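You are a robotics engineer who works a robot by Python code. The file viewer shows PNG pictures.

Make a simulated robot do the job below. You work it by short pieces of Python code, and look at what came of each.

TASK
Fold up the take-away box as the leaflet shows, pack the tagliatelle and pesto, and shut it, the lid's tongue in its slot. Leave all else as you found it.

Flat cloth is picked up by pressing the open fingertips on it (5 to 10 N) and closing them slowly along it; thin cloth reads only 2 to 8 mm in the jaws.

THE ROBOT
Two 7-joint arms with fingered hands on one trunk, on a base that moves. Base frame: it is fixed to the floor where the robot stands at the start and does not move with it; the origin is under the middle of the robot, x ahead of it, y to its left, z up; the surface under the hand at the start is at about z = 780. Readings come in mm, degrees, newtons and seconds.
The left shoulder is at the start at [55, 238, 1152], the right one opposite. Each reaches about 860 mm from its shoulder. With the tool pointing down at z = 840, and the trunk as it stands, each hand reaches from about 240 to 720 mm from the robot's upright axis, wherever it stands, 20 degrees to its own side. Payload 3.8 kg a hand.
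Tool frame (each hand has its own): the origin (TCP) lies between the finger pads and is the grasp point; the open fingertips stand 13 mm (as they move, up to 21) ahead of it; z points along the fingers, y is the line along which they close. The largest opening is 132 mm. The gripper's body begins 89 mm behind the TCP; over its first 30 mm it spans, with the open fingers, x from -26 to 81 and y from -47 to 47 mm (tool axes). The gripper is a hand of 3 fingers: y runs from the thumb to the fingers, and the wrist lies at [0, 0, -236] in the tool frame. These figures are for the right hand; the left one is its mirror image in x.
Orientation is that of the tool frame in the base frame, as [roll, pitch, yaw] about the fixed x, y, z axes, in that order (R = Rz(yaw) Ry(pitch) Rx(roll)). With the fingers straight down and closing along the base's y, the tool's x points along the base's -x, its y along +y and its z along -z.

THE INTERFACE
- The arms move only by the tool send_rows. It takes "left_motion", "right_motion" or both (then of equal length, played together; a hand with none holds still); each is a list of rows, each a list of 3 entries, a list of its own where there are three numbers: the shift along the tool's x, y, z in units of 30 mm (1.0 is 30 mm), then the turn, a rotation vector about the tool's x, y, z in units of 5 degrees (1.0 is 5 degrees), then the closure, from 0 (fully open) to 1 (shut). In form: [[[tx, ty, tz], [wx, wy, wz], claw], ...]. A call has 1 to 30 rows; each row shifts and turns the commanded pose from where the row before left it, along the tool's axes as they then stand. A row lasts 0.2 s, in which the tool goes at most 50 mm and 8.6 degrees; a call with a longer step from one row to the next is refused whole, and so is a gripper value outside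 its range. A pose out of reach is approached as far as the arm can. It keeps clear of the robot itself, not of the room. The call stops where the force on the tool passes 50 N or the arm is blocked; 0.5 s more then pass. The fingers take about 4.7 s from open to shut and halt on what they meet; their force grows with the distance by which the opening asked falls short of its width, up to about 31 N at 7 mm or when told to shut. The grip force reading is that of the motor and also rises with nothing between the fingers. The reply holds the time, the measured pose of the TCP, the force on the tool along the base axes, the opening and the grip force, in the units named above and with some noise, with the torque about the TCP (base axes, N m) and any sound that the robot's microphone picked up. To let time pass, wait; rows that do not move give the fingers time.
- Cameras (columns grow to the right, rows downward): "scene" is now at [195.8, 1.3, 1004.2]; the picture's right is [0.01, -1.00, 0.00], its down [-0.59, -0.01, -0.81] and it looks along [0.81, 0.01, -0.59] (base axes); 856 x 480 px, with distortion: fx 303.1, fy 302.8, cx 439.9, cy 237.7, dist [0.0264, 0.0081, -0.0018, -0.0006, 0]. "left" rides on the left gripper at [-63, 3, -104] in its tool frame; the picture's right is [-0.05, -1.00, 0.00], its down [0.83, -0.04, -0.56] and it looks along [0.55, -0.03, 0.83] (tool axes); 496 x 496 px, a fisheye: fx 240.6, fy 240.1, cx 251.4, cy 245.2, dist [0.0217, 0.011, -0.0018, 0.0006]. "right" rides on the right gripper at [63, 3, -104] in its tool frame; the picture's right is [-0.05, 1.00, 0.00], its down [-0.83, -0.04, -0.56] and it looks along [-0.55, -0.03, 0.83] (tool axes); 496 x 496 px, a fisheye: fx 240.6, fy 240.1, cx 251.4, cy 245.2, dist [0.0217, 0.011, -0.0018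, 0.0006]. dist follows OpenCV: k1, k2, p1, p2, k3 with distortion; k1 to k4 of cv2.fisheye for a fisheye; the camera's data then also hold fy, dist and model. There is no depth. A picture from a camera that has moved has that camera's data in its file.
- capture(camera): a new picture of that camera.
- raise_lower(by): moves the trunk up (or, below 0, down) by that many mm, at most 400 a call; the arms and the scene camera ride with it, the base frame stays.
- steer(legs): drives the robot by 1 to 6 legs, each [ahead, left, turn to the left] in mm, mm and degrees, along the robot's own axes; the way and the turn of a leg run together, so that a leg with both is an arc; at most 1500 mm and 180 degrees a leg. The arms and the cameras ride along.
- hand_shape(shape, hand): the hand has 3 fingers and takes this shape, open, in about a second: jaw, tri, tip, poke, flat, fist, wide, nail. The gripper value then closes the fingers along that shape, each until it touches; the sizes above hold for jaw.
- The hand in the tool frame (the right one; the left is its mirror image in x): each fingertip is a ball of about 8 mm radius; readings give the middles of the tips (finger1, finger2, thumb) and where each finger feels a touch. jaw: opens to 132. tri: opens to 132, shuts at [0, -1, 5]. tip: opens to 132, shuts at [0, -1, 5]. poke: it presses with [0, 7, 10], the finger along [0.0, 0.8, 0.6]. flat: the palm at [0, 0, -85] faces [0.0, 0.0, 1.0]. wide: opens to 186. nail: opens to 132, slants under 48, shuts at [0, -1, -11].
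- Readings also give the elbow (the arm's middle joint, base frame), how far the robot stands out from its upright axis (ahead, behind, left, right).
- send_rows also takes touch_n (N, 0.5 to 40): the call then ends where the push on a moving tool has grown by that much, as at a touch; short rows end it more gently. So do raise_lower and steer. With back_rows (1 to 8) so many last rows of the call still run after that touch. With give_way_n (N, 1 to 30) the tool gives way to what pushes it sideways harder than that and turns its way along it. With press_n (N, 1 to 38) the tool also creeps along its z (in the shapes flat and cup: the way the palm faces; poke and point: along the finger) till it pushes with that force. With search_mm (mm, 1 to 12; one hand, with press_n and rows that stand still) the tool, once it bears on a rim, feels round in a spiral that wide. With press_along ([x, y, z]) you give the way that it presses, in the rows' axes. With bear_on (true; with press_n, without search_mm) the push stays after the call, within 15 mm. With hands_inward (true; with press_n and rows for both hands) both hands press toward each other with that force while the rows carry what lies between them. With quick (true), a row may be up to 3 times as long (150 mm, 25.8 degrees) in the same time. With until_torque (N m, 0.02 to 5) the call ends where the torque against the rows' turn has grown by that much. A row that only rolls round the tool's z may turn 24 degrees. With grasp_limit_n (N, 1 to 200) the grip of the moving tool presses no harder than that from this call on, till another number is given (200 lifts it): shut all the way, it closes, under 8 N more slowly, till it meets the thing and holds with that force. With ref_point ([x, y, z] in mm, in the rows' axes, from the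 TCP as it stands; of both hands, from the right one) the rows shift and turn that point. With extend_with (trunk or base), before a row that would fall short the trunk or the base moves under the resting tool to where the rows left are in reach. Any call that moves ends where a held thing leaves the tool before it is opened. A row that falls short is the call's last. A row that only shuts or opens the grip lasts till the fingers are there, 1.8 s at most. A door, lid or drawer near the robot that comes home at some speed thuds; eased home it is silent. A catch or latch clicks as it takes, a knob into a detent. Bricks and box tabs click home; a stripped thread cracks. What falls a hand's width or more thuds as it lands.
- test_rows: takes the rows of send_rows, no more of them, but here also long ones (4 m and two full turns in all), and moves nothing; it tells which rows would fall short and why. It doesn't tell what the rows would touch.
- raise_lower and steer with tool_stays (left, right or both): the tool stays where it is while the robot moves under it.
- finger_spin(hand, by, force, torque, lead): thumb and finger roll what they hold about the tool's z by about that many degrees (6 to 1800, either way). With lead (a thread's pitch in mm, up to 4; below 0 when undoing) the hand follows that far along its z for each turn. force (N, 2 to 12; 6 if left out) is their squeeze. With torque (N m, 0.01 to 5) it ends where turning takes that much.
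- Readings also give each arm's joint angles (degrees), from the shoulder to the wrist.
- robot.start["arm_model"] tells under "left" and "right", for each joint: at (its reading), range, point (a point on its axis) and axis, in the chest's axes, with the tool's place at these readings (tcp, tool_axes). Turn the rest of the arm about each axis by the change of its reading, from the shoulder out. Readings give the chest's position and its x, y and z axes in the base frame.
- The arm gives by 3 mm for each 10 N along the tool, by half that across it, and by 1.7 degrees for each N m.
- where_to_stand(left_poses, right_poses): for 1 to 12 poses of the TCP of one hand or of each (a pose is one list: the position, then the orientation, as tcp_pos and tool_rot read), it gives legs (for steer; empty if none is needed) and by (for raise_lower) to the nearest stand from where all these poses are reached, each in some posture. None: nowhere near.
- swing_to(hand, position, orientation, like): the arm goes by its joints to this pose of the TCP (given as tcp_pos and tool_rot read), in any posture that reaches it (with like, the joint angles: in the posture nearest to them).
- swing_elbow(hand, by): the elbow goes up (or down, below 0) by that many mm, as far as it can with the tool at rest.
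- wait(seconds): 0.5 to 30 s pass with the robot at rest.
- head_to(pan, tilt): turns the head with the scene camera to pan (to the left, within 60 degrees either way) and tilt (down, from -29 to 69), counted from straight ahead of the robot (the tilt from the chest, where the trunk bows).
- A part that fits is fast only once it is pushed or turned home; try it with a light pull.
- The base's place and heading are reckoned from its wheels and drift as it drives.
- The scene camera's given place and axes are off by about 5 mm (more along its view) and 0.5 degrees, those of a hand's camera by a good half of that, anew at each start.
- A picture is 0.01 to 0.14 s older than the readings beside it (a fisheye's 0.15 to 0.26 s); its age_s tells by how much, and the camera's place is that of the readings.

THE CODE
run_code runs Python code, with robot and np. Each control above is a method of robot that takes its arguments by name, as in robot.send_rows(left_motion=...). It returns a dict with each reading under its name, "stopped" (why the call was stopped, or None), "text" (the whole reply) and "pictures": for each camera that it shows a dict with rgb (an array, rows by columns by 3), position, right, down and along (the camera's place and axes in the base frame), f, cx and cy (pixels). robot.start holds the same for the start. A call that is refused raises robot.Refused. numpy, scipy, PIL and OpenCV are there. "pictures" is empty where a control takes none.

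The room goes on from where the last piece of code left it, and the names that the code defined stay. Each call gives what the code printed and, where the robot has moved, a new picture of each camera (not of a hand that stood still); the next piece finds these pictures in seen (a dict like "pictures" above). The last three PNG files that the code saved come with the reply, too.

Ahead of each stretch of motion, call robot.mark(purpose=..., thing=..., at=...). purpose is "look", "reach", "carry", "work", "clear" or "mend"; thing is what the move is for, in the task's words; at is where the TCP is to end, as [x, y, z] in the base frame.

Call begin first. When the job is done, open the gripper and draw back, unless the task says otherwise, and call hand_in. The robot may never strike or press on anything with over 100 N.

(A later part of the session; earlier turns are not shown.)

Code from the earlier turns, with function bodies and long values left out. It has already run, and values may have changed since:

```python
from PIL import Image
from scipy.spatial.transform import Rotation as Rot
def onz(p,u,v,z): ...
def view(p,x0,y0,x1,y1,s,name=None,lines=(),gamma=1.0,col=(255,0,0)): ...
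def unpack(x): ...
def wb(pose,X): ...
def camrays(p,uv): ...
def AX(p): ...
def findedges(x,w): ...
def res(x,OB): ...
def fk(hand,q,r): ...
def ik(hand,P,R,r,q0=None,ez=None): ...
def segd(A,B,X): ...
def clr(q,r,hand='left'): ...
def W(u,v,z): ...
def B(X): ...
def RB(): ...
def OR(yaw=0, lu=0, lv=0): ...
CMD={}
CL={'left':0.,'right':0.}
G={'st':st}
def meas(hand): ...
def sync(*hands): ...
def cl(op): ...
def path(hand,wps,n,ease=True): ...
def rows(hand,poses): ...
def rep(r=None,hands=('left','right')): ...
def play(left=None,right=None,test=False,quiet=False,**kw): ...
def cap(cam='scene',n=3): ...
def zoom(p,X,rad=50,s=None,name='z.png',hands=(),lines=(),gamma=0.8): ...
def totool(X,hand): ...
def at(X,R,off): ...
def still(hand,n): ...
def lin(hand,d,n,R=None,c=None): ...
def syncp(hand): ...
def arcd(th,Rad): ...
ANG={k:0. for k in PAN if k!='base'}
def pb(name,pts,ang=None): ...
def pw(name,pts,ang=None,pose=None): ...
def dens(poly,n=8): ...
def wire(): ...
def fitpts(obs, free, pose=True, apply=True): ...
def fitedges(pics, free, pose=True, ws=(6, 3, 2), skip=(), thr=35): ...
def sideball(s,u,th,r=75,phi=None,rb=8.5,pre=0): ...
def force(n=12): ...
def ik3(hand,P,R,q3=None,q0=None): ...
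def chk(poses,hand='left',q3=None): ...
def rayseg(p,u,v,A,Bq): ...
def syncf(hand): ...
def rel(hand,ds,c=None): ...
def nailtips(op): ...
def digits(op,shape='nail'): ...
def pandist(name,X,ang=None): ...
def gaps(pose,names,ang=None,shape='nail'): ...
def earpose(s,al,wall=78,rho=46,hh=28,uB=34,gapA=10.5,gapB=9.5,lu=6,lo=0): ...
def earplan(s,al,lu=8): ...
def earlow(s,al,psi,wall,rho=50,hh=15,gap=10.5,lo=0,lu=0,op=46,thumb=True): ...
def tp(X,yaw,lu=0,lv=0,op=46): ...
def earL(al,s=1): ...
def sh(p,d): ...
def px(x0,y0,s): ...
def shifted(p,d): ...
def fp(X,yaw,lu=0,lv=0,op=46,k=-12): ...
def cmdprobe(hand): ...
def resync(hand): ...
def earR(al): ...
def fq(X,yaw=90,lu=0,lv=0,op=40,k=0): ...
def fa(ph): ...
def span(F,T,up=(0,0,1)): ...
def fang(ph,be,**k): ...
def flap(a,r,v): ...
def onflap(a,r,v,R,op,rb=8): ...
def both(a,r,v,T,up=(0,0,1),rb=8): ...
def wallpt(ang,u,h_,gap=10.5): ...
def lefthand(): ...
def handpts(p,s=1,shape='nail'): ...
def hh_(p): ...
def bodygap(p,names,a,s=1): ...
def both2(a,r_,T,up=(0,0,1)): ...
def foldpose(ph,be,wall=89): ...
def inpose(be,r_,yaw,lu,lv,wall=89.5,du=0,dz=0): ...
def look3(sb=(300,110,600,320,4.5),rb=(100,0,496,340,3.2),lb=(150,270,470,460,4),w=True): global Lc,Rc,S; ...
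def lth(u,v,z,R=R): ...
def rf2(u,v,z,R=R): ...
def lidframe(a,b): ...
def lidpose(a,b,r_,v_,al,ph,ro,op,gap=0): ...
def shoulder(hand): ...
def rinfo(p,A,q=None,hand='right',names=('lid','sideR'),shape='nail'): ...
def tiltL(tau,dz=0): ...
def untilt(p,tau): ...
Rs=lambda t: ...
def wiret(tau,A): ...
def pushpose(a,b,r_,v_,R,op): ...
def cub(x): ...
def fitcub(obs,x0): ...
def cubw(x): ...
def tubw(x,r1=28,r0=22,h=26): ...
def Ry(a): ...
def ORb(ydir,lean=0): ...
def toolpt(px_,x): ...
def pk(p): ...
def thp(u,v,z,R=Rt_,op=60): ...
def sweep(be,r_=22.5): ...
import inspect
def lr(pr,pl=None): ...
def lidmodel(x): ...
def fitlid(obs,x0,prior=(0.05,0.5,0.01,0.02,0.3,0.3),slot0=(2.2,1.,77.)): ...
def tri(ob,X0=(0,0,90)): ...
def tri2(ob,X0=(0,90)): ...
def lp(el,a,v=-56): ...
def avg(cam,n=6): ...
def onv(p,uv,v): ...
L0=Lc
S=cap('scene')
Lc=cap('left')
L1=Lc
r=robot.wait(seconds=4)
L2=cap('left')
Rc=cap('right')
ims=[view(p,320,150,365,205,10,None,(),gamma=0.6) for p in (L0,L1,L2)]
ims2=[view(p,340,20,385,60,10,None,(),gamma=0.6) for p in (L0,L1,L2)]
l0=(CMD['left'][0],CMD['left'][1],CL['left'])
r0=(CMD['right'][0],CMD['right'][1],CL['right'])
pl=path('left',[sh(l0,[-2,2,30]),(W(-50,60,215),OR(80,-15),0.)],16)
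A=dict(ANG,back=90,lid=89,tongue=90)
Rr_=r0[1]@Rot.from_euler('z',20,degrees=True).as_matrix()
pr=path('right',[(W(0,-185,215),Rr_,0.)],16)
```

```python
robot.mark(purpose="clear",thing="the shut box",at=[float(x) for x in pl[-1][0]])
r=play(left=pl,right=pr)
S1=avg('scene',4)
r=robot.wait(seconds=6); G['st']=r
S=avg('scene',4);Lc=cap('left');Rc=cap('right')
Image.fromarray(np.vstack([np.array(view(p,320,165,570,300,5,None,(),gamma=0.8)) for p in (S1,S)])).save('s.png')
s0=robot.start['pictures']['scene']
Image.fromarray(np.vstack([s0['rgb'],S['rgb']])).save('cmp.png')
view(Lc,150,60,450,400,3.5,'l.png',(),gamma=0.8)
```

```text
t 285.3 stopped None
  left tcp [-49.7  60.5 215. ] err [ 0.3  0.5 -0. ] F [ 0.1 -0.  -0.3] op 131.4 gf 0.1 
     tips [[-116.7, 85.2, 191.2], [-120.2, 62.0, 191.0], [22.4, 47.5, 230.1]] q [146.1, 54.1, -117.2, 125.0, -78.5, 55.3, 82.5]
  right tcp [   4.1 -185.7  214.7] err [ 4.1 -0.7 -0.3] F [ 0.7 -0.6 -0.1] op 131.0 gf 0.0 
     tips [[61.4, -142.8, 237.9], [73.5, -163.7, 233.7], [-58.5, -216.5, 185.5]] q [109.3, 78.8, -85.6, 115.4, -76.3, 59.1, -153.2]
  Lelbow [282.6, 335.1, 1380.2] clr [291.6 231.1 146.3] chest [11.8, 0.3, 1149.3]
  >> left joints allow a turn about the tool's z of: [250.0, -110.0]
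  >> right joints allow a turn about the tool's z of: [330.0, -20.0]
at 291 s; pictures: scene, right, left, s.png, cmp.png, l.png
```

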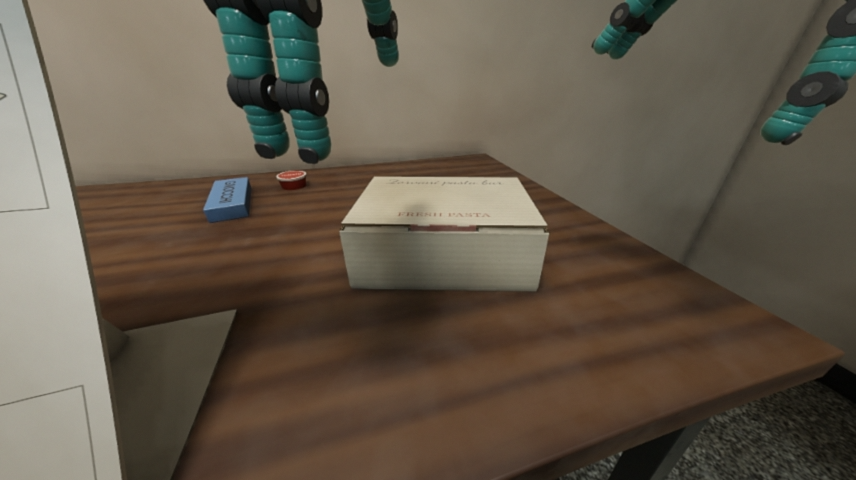

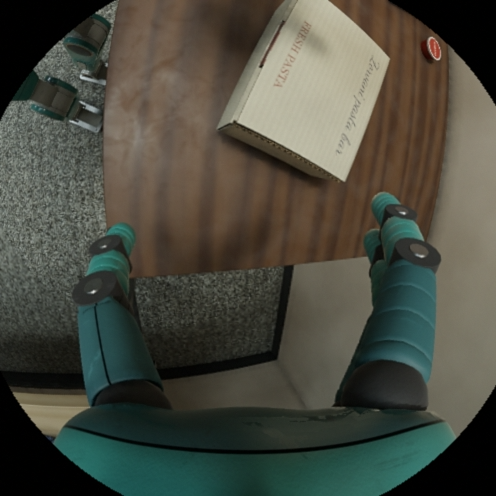

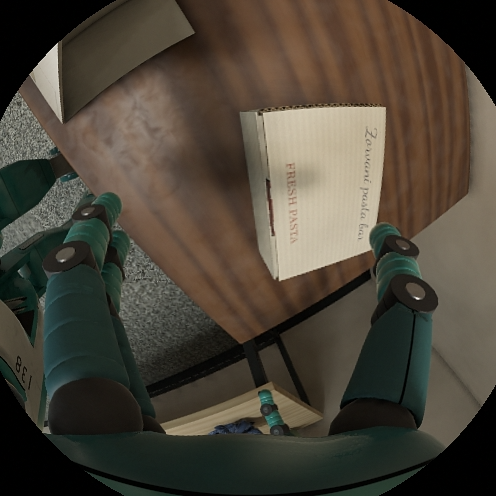

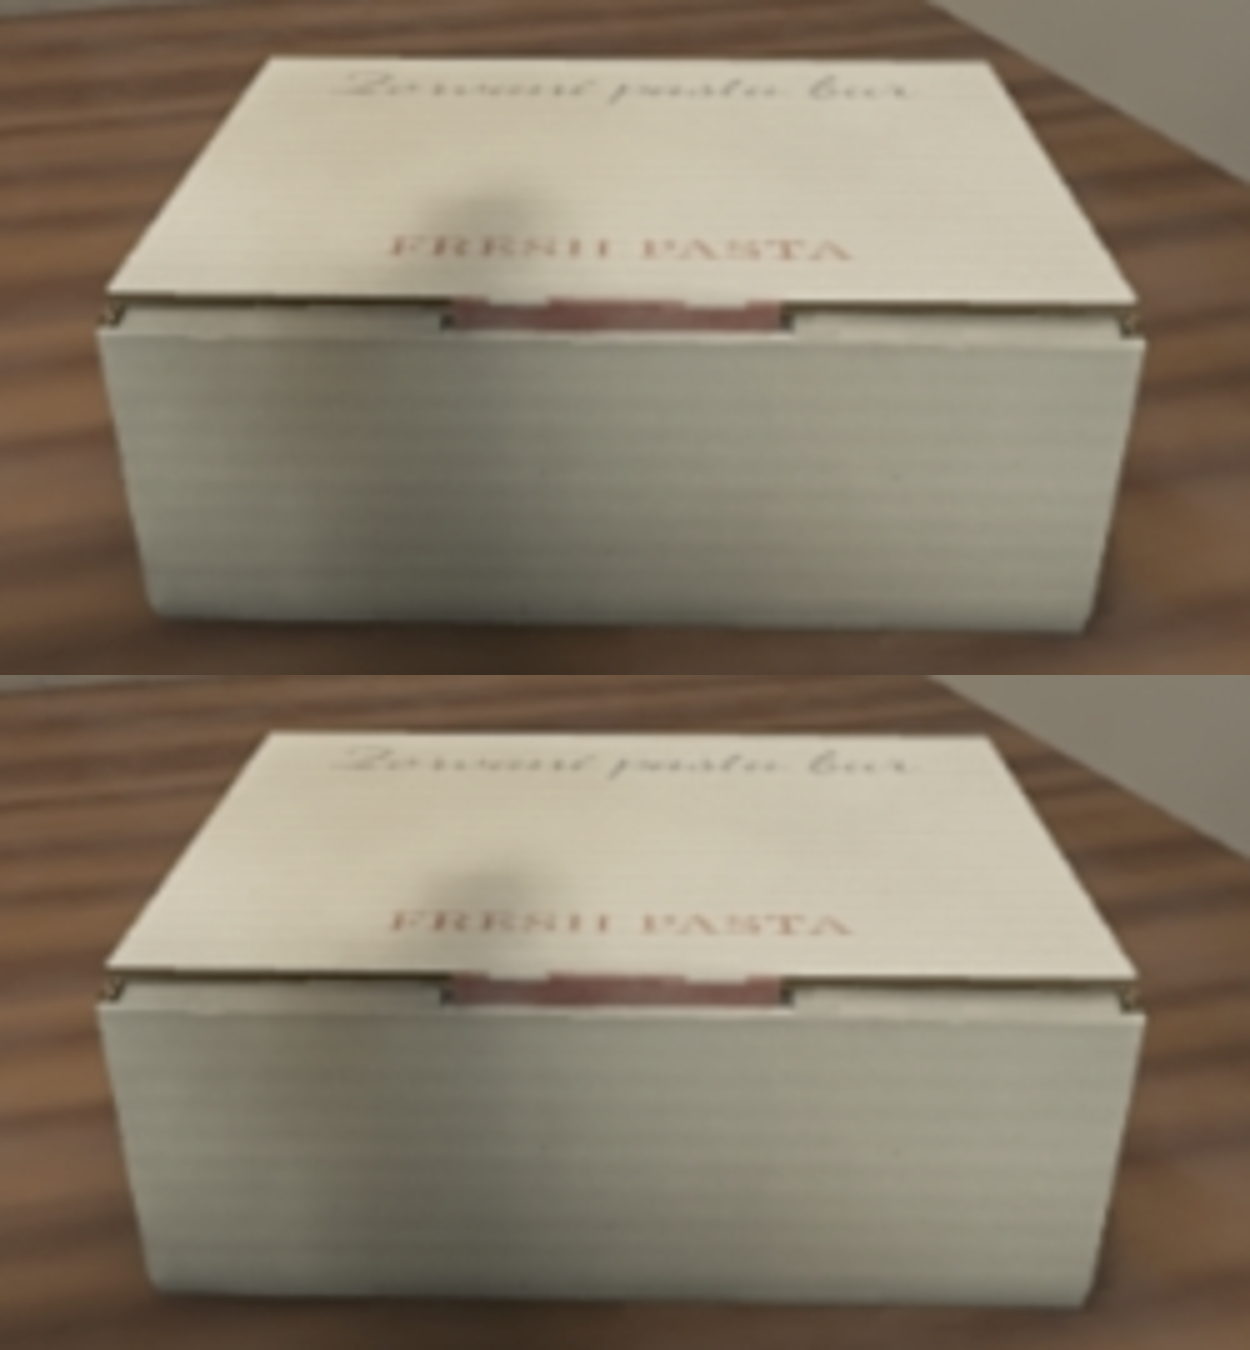

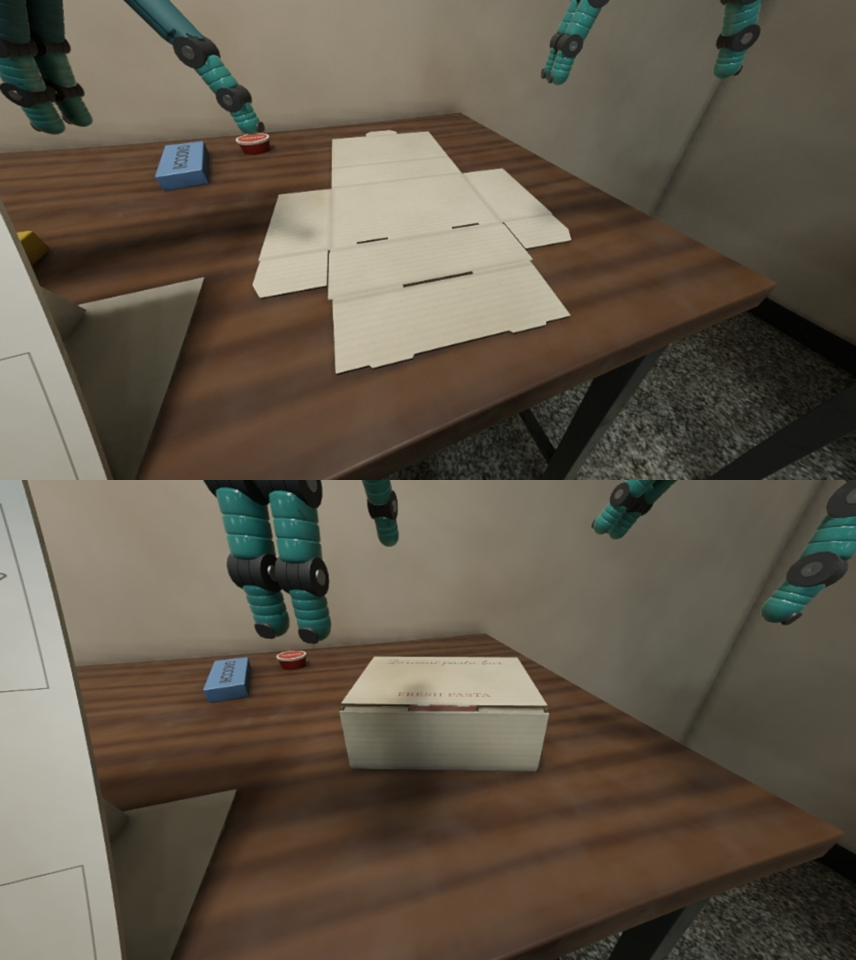

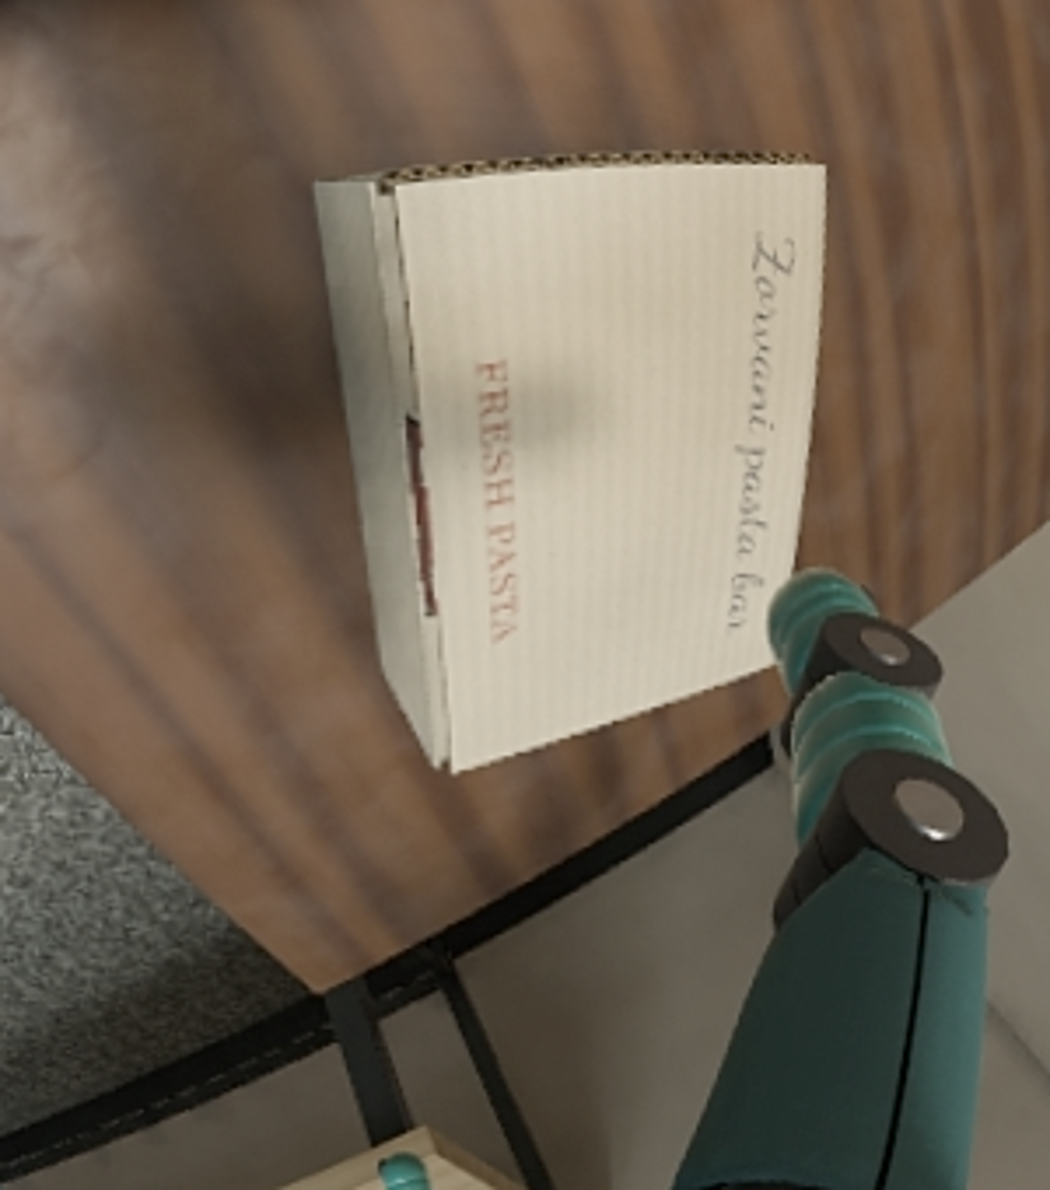

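```python
def blob(p,box,f):
    x0,y0,x1,y1=box; a=p['rgb'][y0:y1,x0:x1].astype(float); m=f(a); ys,xs=np.nonzero(m); return xs.mean()+x0,ys.mean()+y0
blue=lambda a:a[...,2]>a[...,0]+25; red=lambda a:a[...,0]>2.2*a[...,1]+10
print('gnocchi',onz(s0,*blob(s0,(150,138,215,195),blue),800),onz(S,*blob(S,(200,172,256,226),blue),800))
print('tomato',onz(s0,*blob(s0,(232,130,275,158),red),797),onz(S,*blob(S,(272,166,312,194),red),797))
print('stand',onz(s0,204,278,783),onz(S,236,310,783))
print('box centre start',np.mean([onz(s0,*c,783) for c in [(331,189),(462,174),(503,223),(329,248)]],0),'now',W(85,0,0))
```

```text
gnocchi [670.1 430.5 800. ] [659.5 418.2 800. ]
tomato [763.7 359.6 797. ] [748.8 347.5 797. ]
stand [425.2 247.6 783. ] [418.4 241.4 783. ]
box centre start [582.2  52.  783. ] now [552.9  32.2 783.1]
at 291 s; pictures: none, as the robot has not moved
```

Request:
hand_in()

```text
Handed in.
```

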